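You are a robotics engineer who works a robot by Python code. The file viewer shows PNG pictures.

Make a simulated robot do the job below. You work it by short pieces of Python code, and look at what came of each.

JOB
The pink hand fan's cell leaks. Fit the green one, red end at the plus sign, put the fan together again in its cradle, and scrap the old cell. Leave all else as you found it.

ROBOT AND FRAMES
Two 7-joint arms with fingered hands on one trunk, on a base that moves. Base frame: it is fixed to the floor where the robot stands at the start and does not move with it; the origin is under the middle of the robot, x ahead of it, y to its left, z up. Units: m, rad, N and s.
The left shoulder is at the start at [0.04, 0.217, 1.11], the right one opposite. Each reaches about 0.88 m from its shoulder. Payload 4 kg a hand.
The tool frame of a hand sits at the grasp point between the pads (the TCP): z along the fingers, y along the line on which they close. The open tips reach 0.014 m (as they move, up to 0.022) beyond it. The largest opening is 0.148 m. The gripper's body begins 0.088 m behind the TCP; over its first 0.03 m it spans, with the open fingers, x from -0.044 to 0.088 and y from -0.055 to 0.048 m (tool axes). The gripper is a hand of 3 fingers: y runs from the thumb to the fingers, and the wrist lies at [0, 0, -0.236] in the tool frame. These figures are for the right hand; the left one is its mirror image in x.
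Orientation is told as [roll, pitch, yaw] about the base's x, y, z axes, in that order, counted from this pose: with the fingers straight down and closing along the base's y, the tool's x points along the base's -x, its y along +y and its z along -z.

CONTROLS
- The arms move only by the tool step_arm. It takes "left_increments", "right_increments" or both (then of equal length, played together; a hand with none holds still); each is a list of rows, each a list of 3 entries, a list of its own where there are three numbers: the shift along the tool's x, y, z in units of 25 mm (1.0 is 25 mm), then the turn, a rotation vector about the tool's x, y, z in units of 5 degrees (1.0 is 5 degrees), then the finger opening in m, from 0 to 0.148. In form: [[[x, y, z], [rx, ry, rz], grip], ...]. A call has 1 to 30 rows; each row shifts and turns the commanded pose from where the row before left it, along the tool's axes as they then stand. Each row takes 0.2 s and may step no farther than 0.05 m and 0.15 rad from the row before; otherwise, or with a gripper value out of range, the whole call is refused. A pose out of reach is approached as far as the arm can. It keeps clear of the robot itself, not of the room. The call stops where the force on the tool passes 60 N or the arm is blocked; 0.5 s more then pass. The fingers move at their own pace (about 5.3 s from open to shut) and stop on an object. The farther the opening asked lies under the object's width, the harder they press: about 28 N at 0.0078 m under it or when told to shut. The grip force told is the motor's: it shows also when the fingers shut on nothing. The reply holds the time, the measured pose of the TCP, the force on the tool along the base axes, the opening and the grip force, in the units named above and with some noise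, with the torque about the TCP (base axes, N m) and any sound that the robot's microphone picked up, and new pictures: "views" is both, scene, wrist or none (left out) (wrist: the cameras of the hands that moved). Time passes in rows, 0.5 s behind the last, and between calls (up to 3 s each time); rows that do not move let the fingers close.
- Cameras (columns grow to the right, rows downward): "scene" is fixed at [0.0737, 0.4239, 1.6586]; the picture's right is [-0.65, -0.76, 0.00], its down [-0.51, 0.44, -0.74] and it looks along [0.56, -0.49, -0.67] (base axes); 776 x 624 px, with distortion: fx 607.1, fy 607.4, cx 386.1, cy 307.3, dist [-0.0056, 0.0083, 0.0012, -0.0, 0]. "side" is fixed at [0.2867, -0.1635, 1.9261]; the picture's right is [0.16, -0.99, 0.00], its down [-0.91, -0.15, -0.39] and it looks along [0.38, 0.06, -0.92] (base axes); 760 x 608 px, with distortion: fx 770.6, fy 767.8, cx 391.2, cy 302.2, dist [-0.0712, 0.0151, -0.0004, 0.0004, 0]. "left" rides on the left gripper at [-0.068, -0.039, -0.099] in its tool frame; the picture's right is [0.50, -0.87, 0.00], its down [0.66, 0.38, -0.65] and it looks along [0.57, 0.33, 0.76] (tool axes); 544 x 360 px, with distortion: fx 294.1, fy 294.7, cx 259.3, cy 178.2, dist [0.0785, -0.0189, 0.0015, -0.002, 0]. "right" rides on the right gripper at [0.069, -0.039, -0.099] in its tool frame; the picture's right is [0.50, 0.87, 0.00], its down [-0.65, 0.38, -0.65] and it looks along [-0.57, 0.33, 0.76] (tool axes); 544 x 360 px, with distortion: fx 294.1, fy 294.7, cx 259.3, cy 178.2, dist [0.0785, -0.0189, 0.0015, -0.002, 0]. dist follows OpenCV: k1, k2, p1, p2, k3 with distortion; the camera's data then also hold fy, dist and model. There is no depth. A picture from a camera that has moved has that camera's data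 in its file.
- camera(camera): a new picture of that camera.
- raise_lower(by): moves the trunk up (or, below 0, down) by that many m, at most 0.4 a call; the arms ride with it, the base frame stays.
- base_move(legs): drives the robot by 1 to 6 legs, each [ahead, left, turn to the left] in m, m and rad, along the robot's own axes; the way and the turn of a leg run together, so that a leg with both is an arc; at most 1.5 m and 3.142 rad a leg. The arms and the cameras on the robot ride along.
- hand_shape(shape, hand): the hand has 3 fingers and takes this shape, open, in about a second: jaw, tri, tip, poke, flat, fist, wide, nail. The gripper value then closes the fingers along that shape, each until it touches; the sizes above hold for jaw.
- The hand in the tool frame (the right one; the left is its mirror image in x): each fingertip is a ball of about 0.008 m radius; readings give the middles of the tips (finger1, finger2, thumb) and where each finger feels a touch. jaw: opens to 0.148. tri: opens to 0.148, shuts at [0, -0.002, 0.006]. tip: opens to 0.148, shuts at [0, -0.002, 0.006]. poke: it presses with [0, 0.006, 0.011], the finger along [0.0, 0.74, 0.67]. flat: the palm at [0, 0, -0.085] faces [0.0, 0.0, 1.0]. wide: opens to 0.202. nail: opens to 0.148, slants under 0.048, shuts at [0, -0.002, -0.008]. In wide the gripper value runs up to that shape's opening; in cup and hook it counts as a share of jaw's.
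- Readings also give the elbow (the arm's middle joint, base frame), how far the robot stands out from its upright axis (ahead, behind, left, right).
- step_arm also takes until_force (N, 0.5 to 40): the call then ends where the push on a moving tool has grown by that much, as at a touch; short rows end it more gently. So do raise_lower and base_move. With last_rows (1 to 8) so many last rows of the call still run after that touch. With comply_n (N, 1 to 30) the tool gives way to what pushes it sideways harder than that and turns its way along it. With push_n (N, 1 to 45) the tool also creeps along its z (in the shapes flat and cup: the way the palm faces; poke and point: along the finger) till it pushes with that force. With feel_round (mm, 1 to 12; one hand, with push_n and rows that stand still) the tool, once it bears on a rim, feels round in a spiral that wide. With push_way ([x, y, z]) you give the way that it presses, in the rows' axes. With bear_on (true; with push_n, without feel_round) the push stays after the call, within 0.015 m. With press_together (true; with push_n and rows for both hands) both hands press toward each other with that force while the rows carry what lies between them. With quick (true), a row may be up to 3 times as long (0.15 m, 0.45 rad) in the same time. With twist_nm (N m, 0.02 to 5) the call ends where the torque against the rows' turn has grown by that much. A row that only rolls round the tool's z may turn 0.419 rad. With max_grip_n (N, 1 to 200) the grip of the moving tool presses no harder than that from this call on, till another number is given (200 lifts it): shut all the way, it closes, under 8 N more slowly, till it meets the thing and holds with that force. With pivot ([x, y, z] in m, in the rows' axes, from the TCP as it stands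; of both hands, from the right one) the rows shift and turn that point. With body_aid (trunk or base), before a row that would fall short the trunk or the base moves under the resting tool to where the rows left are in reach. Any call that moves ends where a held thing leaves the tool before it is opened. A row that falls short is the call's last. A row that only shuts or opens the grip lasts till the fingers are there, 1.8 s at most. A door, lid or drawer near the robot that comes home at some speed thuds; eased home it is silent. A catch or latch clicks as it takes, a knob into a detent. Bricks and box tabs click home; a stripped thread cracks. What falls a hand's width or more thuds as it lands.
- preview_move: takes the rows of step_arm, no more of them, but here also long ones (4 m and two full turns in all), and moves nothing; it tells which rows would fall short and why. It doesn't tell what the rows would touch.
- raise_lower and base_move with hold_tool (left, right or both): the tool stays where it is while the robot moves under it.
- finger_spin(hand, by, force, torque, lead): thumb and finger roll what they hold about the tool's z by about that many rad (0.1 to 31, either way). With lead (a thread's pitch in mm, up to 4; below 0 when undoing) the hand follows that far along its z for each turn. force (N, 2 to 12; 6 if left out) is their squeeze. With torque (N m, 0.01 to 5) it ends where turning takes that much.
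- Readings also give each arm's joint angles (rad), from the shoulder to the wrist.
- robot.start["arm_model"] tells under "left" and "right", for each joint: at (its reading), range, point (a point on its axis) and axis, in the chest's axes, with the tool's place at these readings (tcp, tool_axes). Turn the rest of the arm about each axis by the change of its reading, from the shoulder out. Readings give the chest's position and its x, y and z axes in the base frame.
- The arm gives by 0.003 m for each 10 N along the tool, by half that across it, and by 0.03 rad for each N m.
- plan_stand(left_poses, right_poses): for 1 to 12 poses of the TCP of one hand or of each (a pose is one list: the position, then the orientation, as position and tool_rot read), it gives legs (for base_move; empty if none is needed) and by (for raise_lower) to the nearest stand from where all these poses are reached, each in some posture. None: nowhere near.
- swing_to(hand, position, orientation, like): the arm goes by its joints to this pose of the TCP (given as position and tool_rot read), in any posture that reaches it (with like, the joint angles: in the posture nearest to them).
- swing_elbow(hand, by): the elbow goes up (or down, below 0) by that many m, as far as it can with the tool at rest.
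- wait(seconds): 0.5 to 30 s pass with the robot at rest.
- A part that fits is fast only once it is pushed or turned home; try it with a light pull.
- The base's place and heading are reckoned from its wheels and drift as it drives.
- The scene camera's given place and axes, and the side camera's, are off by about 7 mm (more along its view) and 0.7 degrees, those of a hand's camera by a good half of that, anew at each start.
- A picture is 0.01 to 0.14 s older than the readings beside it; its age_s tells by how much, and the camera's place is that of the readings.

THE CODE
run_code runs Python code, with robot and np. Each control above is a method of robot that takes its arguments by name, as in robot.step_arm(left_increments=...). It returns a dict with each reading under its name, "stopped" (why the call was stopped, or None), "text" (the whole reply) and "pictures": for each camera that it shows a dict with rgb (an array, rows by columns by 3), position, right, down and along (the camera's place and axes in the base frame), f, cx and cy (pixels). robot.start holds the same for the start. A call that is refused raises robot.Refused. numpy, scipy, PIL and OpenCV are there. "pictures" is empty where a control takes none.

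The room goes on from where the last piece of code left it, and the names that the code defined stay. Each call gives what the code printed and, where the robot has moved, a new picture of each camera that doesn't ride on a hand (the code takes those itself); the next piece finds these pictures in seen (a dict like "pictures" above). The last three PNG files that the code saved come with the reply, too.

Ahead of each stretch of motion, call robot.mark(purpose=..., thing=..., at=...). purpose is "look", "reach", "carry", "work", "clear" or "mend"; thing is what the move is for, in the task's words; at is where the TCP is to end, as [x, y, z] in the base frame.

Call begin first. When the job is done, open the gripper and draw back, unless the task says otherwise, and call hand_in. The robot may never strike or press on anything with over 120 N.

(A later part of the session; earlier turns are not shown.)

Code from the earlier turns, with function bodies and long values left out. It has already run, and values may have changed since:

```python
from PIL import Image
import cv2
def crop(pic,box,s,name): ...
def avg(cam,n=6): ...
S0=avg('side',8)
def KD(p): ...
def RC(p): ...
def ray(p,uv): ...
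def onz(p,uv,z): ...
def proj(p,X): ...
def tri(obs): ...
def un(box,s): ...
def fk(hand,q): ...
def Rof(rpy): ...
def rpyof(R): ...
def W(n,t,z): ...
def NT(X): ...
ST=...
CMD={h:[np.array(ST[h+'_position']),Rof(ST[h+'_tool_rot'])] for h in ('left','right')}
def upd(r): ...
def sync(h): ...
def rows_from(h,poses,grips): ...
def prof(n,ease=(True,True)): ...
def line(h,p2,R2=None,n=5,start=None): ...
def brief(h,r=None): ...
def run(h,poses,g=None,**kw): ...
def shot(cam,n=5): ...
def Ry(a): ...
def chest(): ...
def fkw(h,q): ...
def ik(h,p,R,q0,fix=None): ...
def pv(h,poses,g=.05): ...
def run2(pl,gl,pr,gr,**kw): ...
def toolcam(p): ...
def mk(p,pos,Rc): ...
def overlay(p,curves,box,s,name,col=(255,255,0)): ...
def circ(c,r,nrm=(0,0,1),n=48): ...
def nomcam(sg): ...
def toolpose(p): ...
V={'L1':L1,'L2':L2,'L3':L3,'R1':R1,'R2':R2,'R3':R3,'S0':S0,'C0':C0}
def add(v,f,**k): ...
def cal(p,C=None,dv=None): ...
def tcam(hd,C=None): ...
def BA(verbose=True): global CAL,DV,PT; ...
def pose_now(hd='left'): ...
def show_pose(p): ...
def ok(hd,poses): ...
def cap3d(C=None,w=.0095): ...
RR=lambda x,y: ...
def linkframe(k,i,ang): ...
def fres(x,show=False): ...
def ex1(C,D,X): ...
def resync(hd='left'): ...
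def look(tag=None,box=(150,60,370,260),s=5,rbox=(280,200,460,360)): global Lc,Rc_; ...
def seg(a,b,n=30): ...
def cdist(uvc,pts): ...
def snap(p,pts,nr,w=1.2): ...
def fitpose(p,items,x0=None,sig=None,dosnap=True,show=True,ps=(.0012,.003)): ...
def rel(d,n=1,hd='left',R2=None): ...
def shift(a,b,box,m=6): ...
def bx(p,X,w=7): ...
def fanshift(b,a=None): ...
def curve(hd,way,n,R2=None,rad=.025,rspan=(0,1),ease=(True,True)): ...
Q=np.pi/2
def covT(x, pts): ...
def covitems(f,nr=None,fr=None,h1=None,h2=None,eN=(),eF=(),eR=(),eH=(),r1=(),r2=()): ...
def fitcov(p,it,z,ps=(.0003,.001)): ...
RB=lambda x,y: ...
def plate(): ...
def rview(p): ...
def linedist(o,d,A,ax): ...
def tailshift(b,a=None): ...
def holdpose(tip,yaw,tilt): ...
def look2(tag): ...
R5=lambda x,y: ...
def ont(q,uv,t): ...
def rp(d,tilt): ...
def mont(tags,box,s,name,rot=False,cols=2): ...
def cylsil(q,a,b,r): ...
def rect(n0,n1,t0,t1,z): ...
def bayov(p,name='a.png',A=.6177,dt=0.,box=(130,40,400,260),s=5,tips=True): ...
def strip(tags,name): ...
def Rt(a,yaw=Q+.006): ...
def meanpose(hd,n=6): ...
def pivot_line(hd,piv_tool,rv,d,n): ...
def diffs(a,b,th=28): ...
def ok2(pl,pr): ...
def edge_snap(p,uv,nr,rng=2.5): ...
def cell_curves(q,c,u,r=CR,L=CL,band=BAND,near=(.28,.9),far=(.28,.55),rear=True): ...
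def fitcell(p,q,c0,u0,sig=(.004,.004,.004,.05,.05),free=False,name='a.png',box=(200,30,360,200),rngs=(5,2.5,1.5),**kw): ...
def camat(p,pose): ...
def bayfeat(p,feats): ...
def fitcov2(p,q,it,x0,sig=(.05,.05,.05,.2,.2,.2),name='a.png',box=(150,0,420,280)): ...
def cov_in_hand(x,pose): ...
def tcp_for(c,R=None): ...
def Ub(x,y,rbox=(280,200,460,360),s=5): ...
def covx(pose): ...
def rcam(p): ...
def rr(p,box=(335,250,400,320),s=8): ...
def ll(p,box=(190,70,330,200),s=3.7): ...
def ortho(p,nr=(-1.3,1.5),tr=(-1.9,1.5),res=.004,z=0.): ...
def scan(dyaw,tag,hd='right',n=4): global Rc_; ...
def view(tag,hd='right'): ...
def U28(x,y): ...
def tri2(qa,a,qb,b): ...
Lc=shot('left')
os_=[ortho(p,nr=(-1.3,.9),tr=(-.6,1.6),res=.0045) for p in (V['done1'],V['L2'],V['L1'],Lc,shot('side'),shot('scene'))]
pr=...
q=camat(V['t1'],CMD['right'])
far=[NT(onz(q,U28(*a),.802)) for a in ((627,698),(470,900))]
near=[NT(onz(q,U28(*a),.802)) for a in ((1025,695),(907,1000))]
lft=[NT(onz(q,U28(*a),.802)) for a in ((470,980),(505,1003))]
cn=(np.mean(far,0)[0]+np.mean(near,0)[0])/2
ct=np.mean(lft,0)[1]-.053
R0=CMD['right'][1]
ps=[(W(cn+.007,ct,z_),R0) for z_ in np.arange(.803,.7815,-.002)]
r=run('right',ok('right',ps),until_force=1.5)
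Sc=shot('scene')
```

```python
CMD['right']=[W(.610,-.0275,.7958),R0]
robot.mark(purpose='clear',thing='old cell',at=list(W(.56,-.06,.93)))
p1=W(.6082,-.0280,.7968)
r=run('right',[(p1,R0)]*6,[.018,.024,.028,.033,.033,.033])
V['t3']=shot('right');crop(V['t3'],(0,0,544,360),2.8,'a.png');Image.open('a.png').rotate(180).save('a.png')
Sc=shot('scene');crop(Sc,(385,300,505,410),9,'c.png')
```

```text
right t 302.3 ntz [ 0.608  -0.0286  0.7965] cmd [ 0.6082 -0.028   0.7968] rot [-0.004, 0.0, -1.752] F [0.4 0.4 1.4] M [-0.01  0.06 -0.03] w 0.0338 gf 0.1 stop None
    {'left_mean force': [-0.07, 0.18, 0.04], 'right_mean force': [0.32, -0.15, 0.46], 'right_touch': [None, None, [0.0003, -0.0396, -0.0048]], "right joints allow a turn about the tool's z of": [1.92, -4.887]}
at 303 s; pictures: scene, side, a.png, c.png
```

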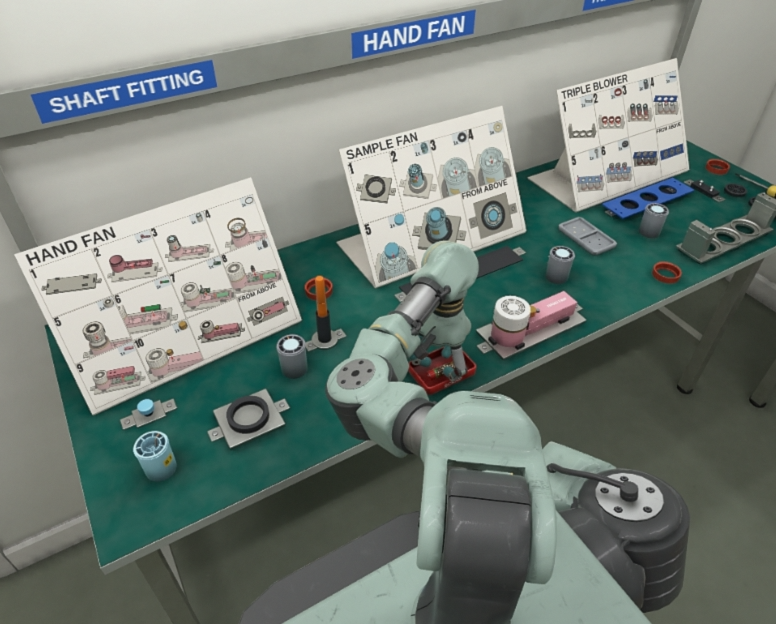

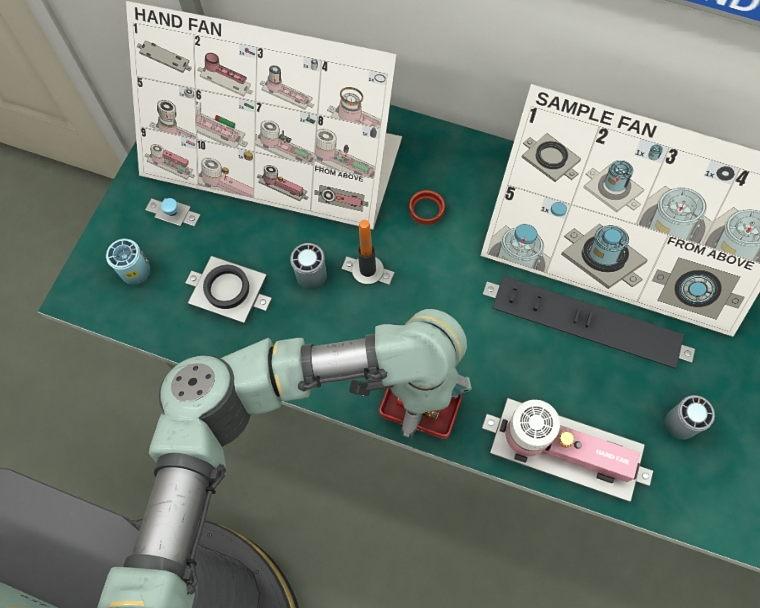

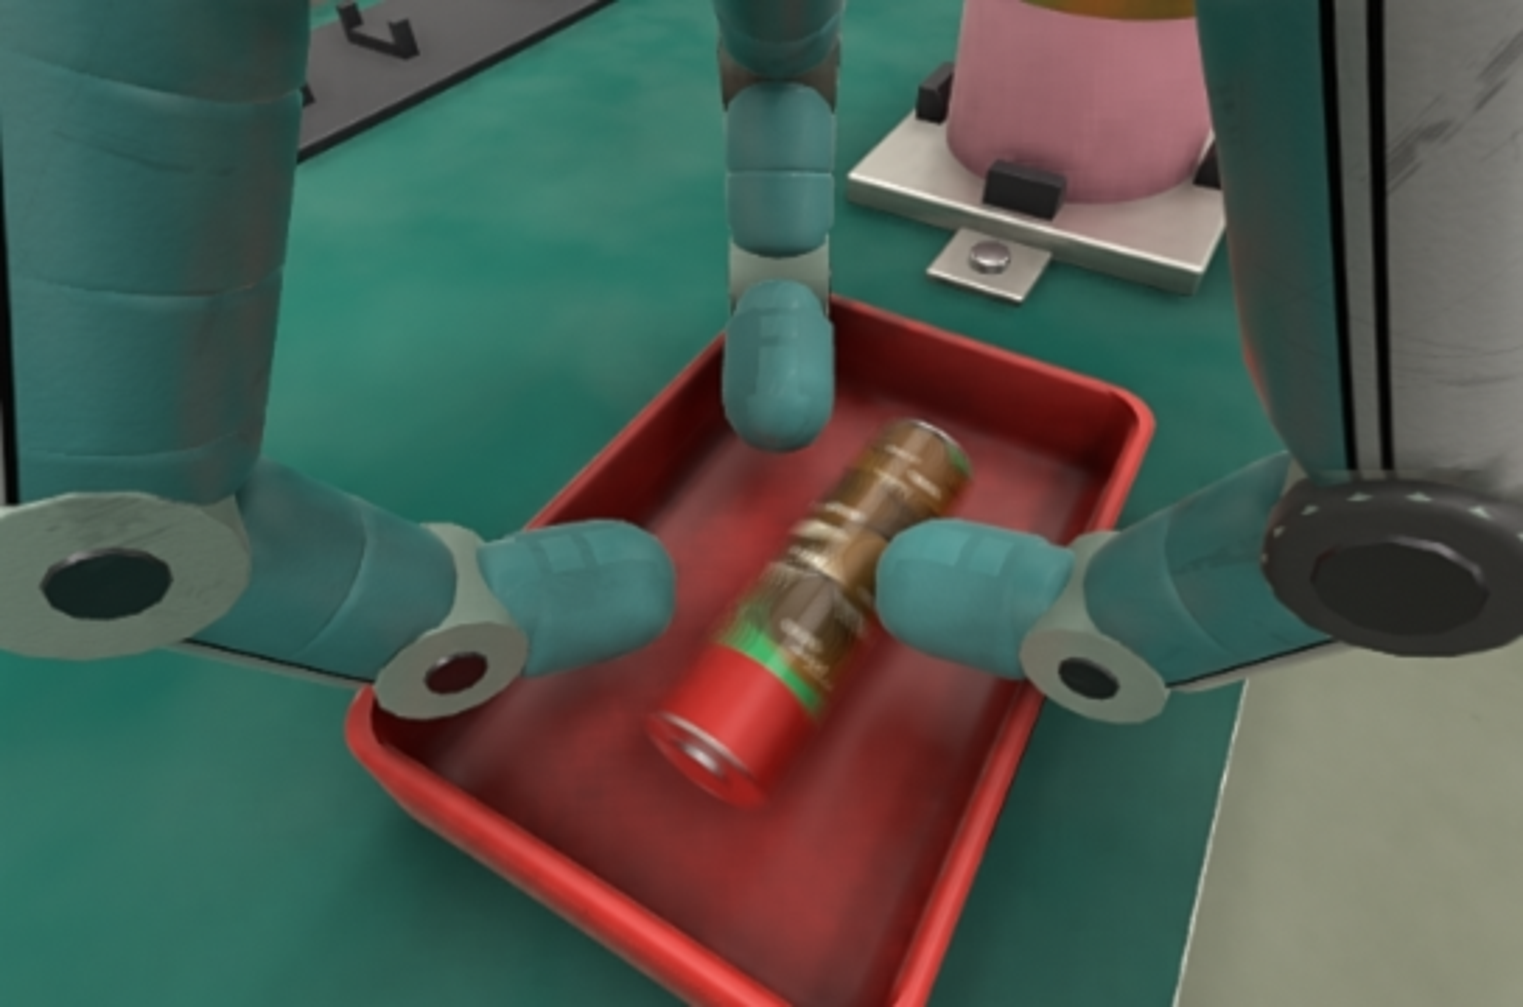

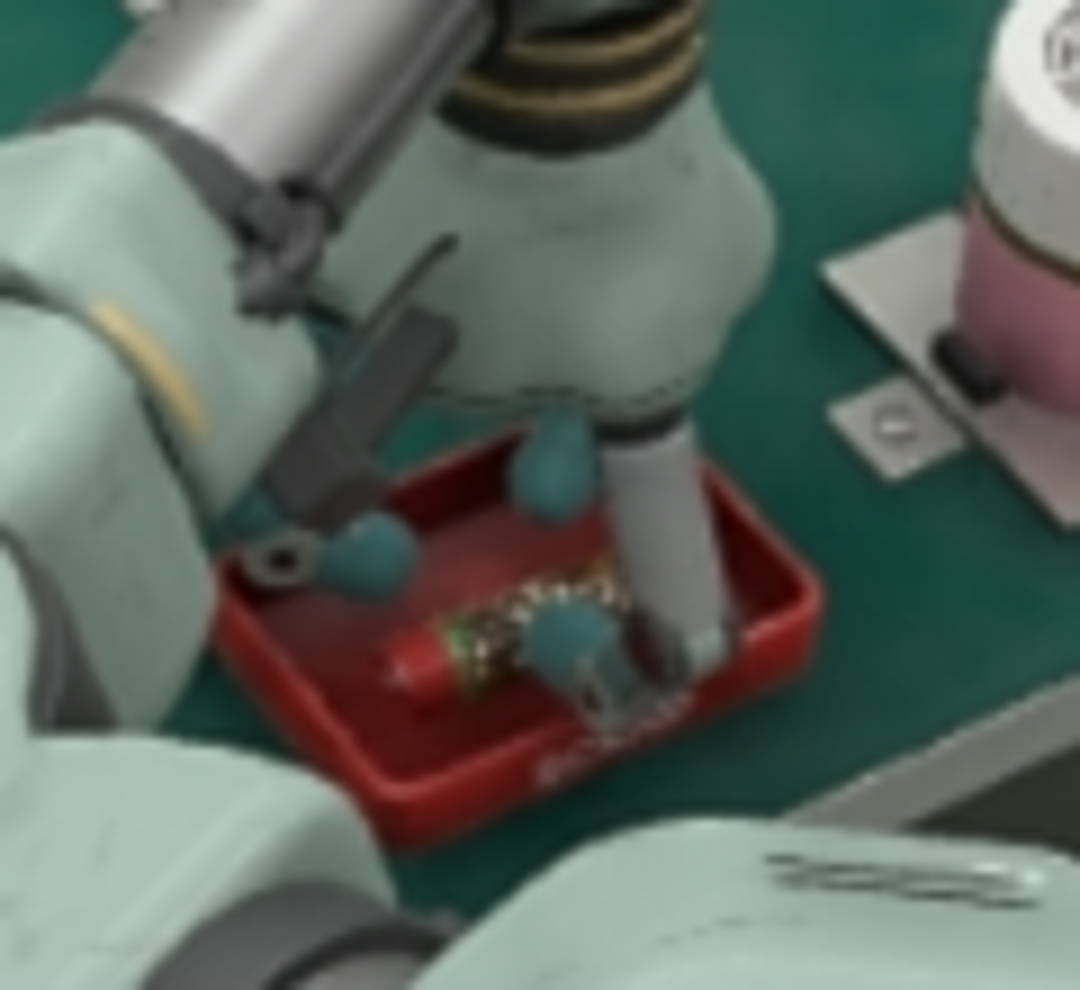

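```python
robot.mark(purpose='clear',thing='old cell',at=list(W(.42,-.22,.96)))
pr=ok('right',curve('right',[W(.6085,-.03,.91),W(.42,-.22,.96)],13,None,rad=.05))
r=run('right',pr,list(np.r_[[.033]*3,np.linspace(.038,.085,10)]))
r=upd(robot.wait(seconds=2));print(r.get('heard'),r['left_grip_width'],r['right_grip_width'])
S=shot('side');Sc=shot('scene')
Image.fromarray(np.vstack([np.hstack([S0['rgb'],S['rgb']])[:,:1520],np.hstack([V['C0']['rgb'][:,16:],Sc['rgb'][:,16:]])])).save('a.png')
Image.fromarray(np.vstack([np.array(Image.fromarray(p['rgb']).crop((365,355,665,510)).resize((1500,775),Image.BICUBIC)) for p in (S0,S)])).save('b.png')
crop(shot('right'),(0,0,544,360),2.8,'c.png');Image.open('c.png').rotate(180).save('c.png')
```

```text
right t 306.3 ntz [ 0.42   -0.2216  0.9622] cmd [ 0.42 -0.22  0.96] rot [-0.001, 0.003, -1.752] F [0.4 0.3 0. ] M [ 0.04  0.01 -0.02] w 0.0839 gf 0.0 stop None
    {"right joints allow a turn about the tool's z of": [2.967, -5.411]}
None 0.0797 0.0845
at 308 s; pictures: scene, side, a.png, b.png, c.png
```

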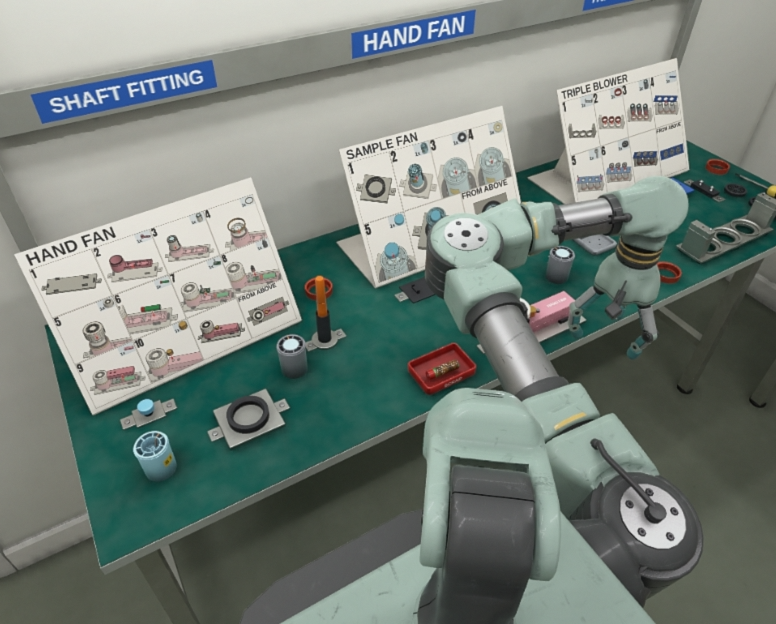

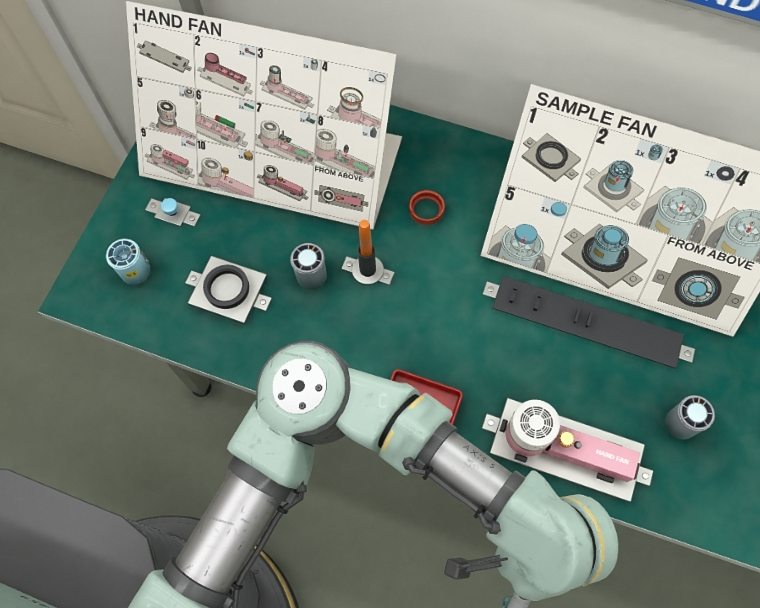

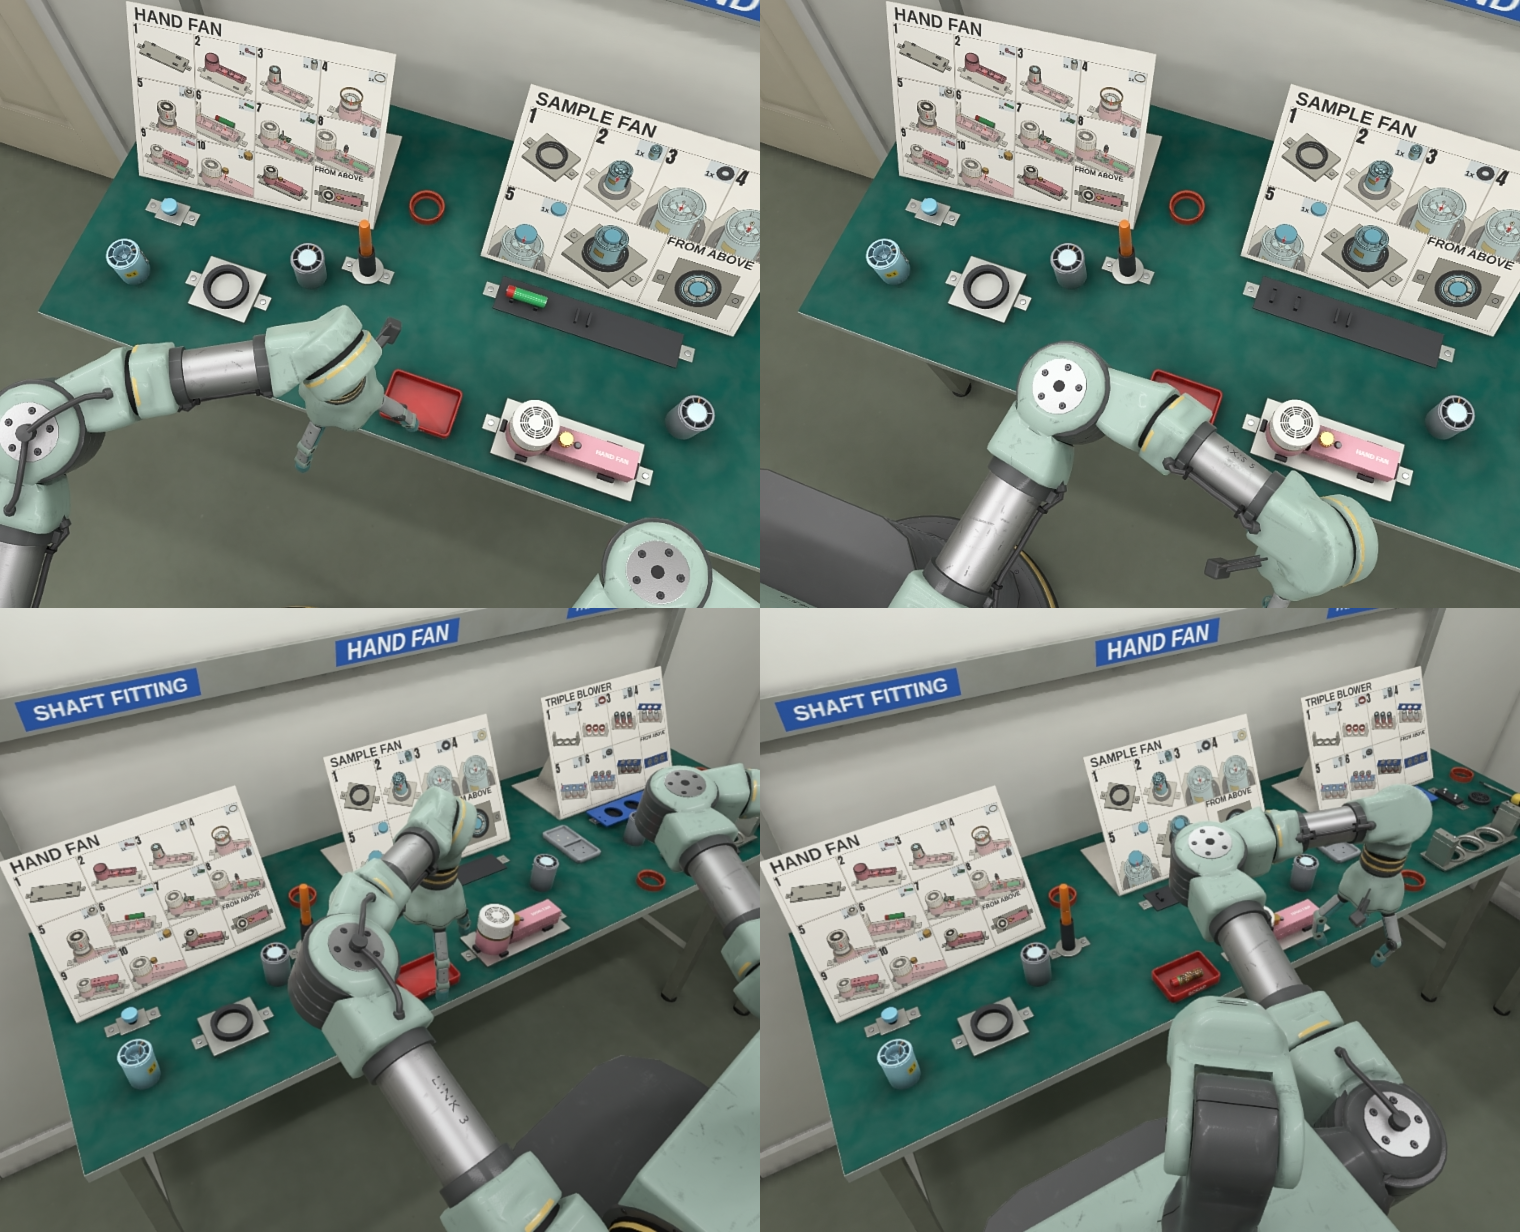

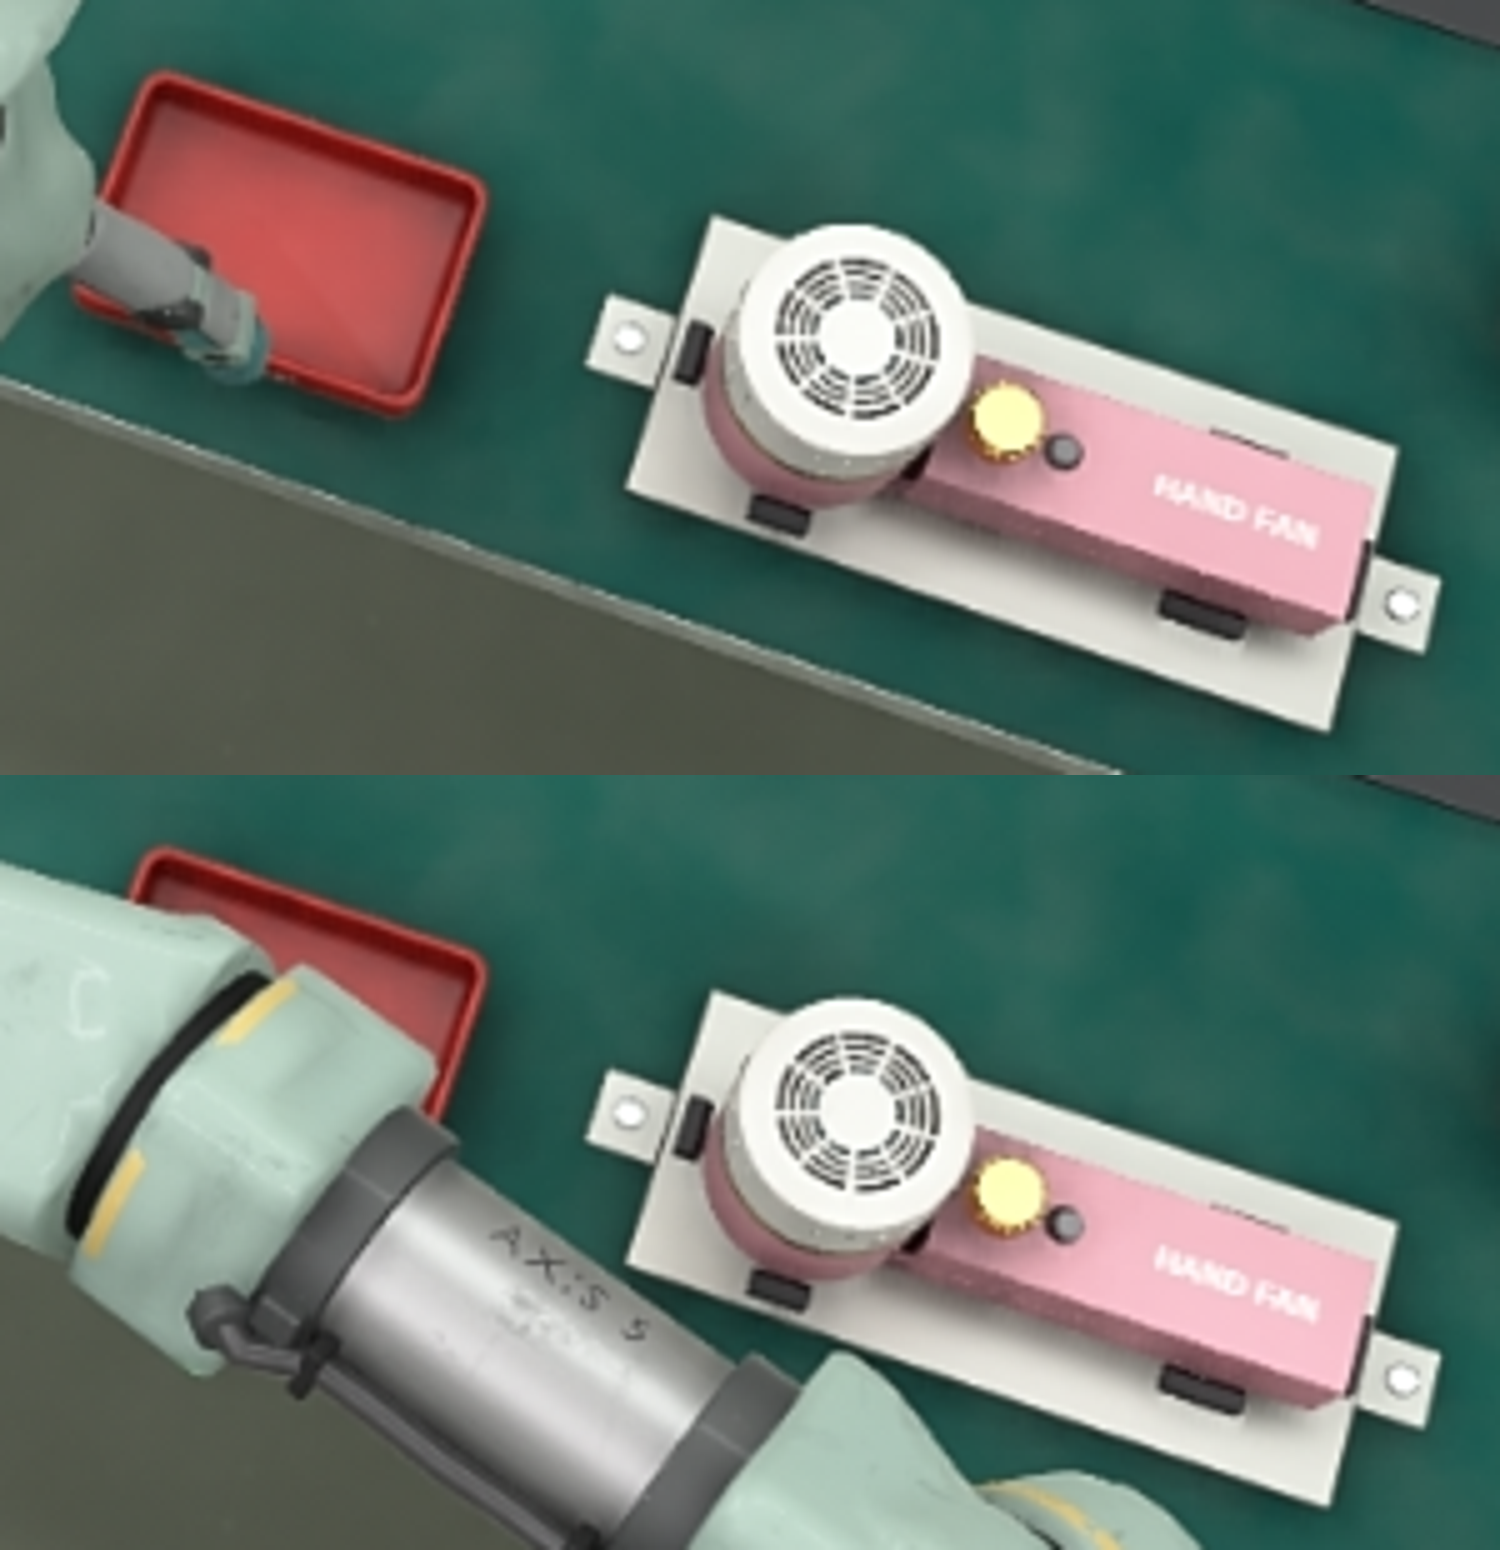

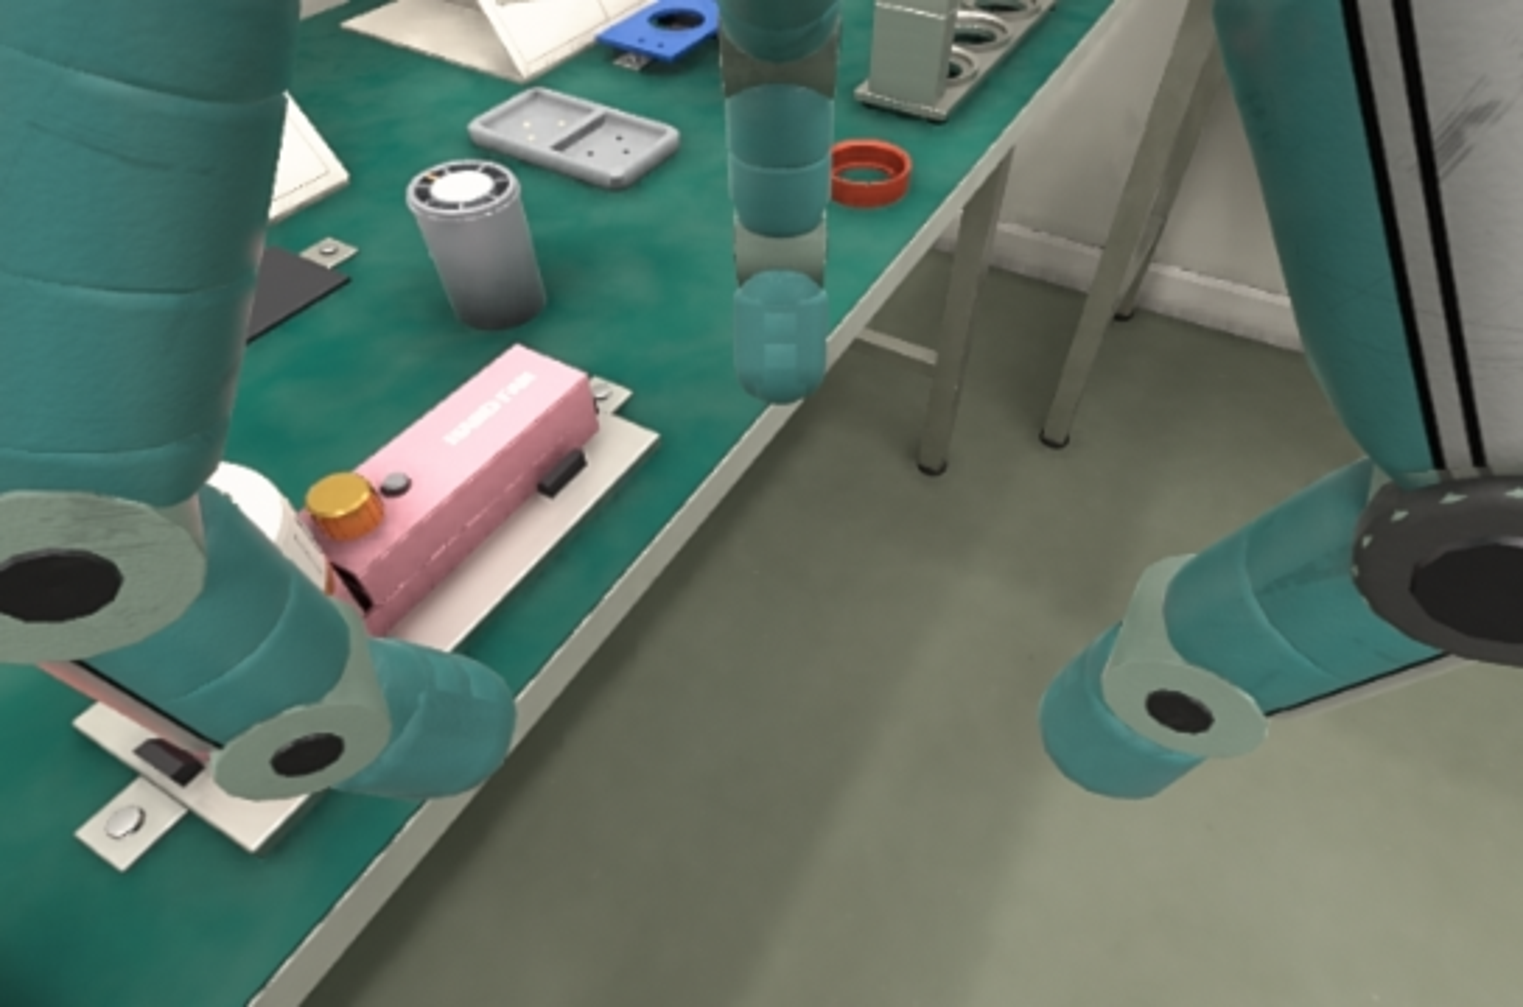

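Request:
hand_in()

```text
Handed in.
```

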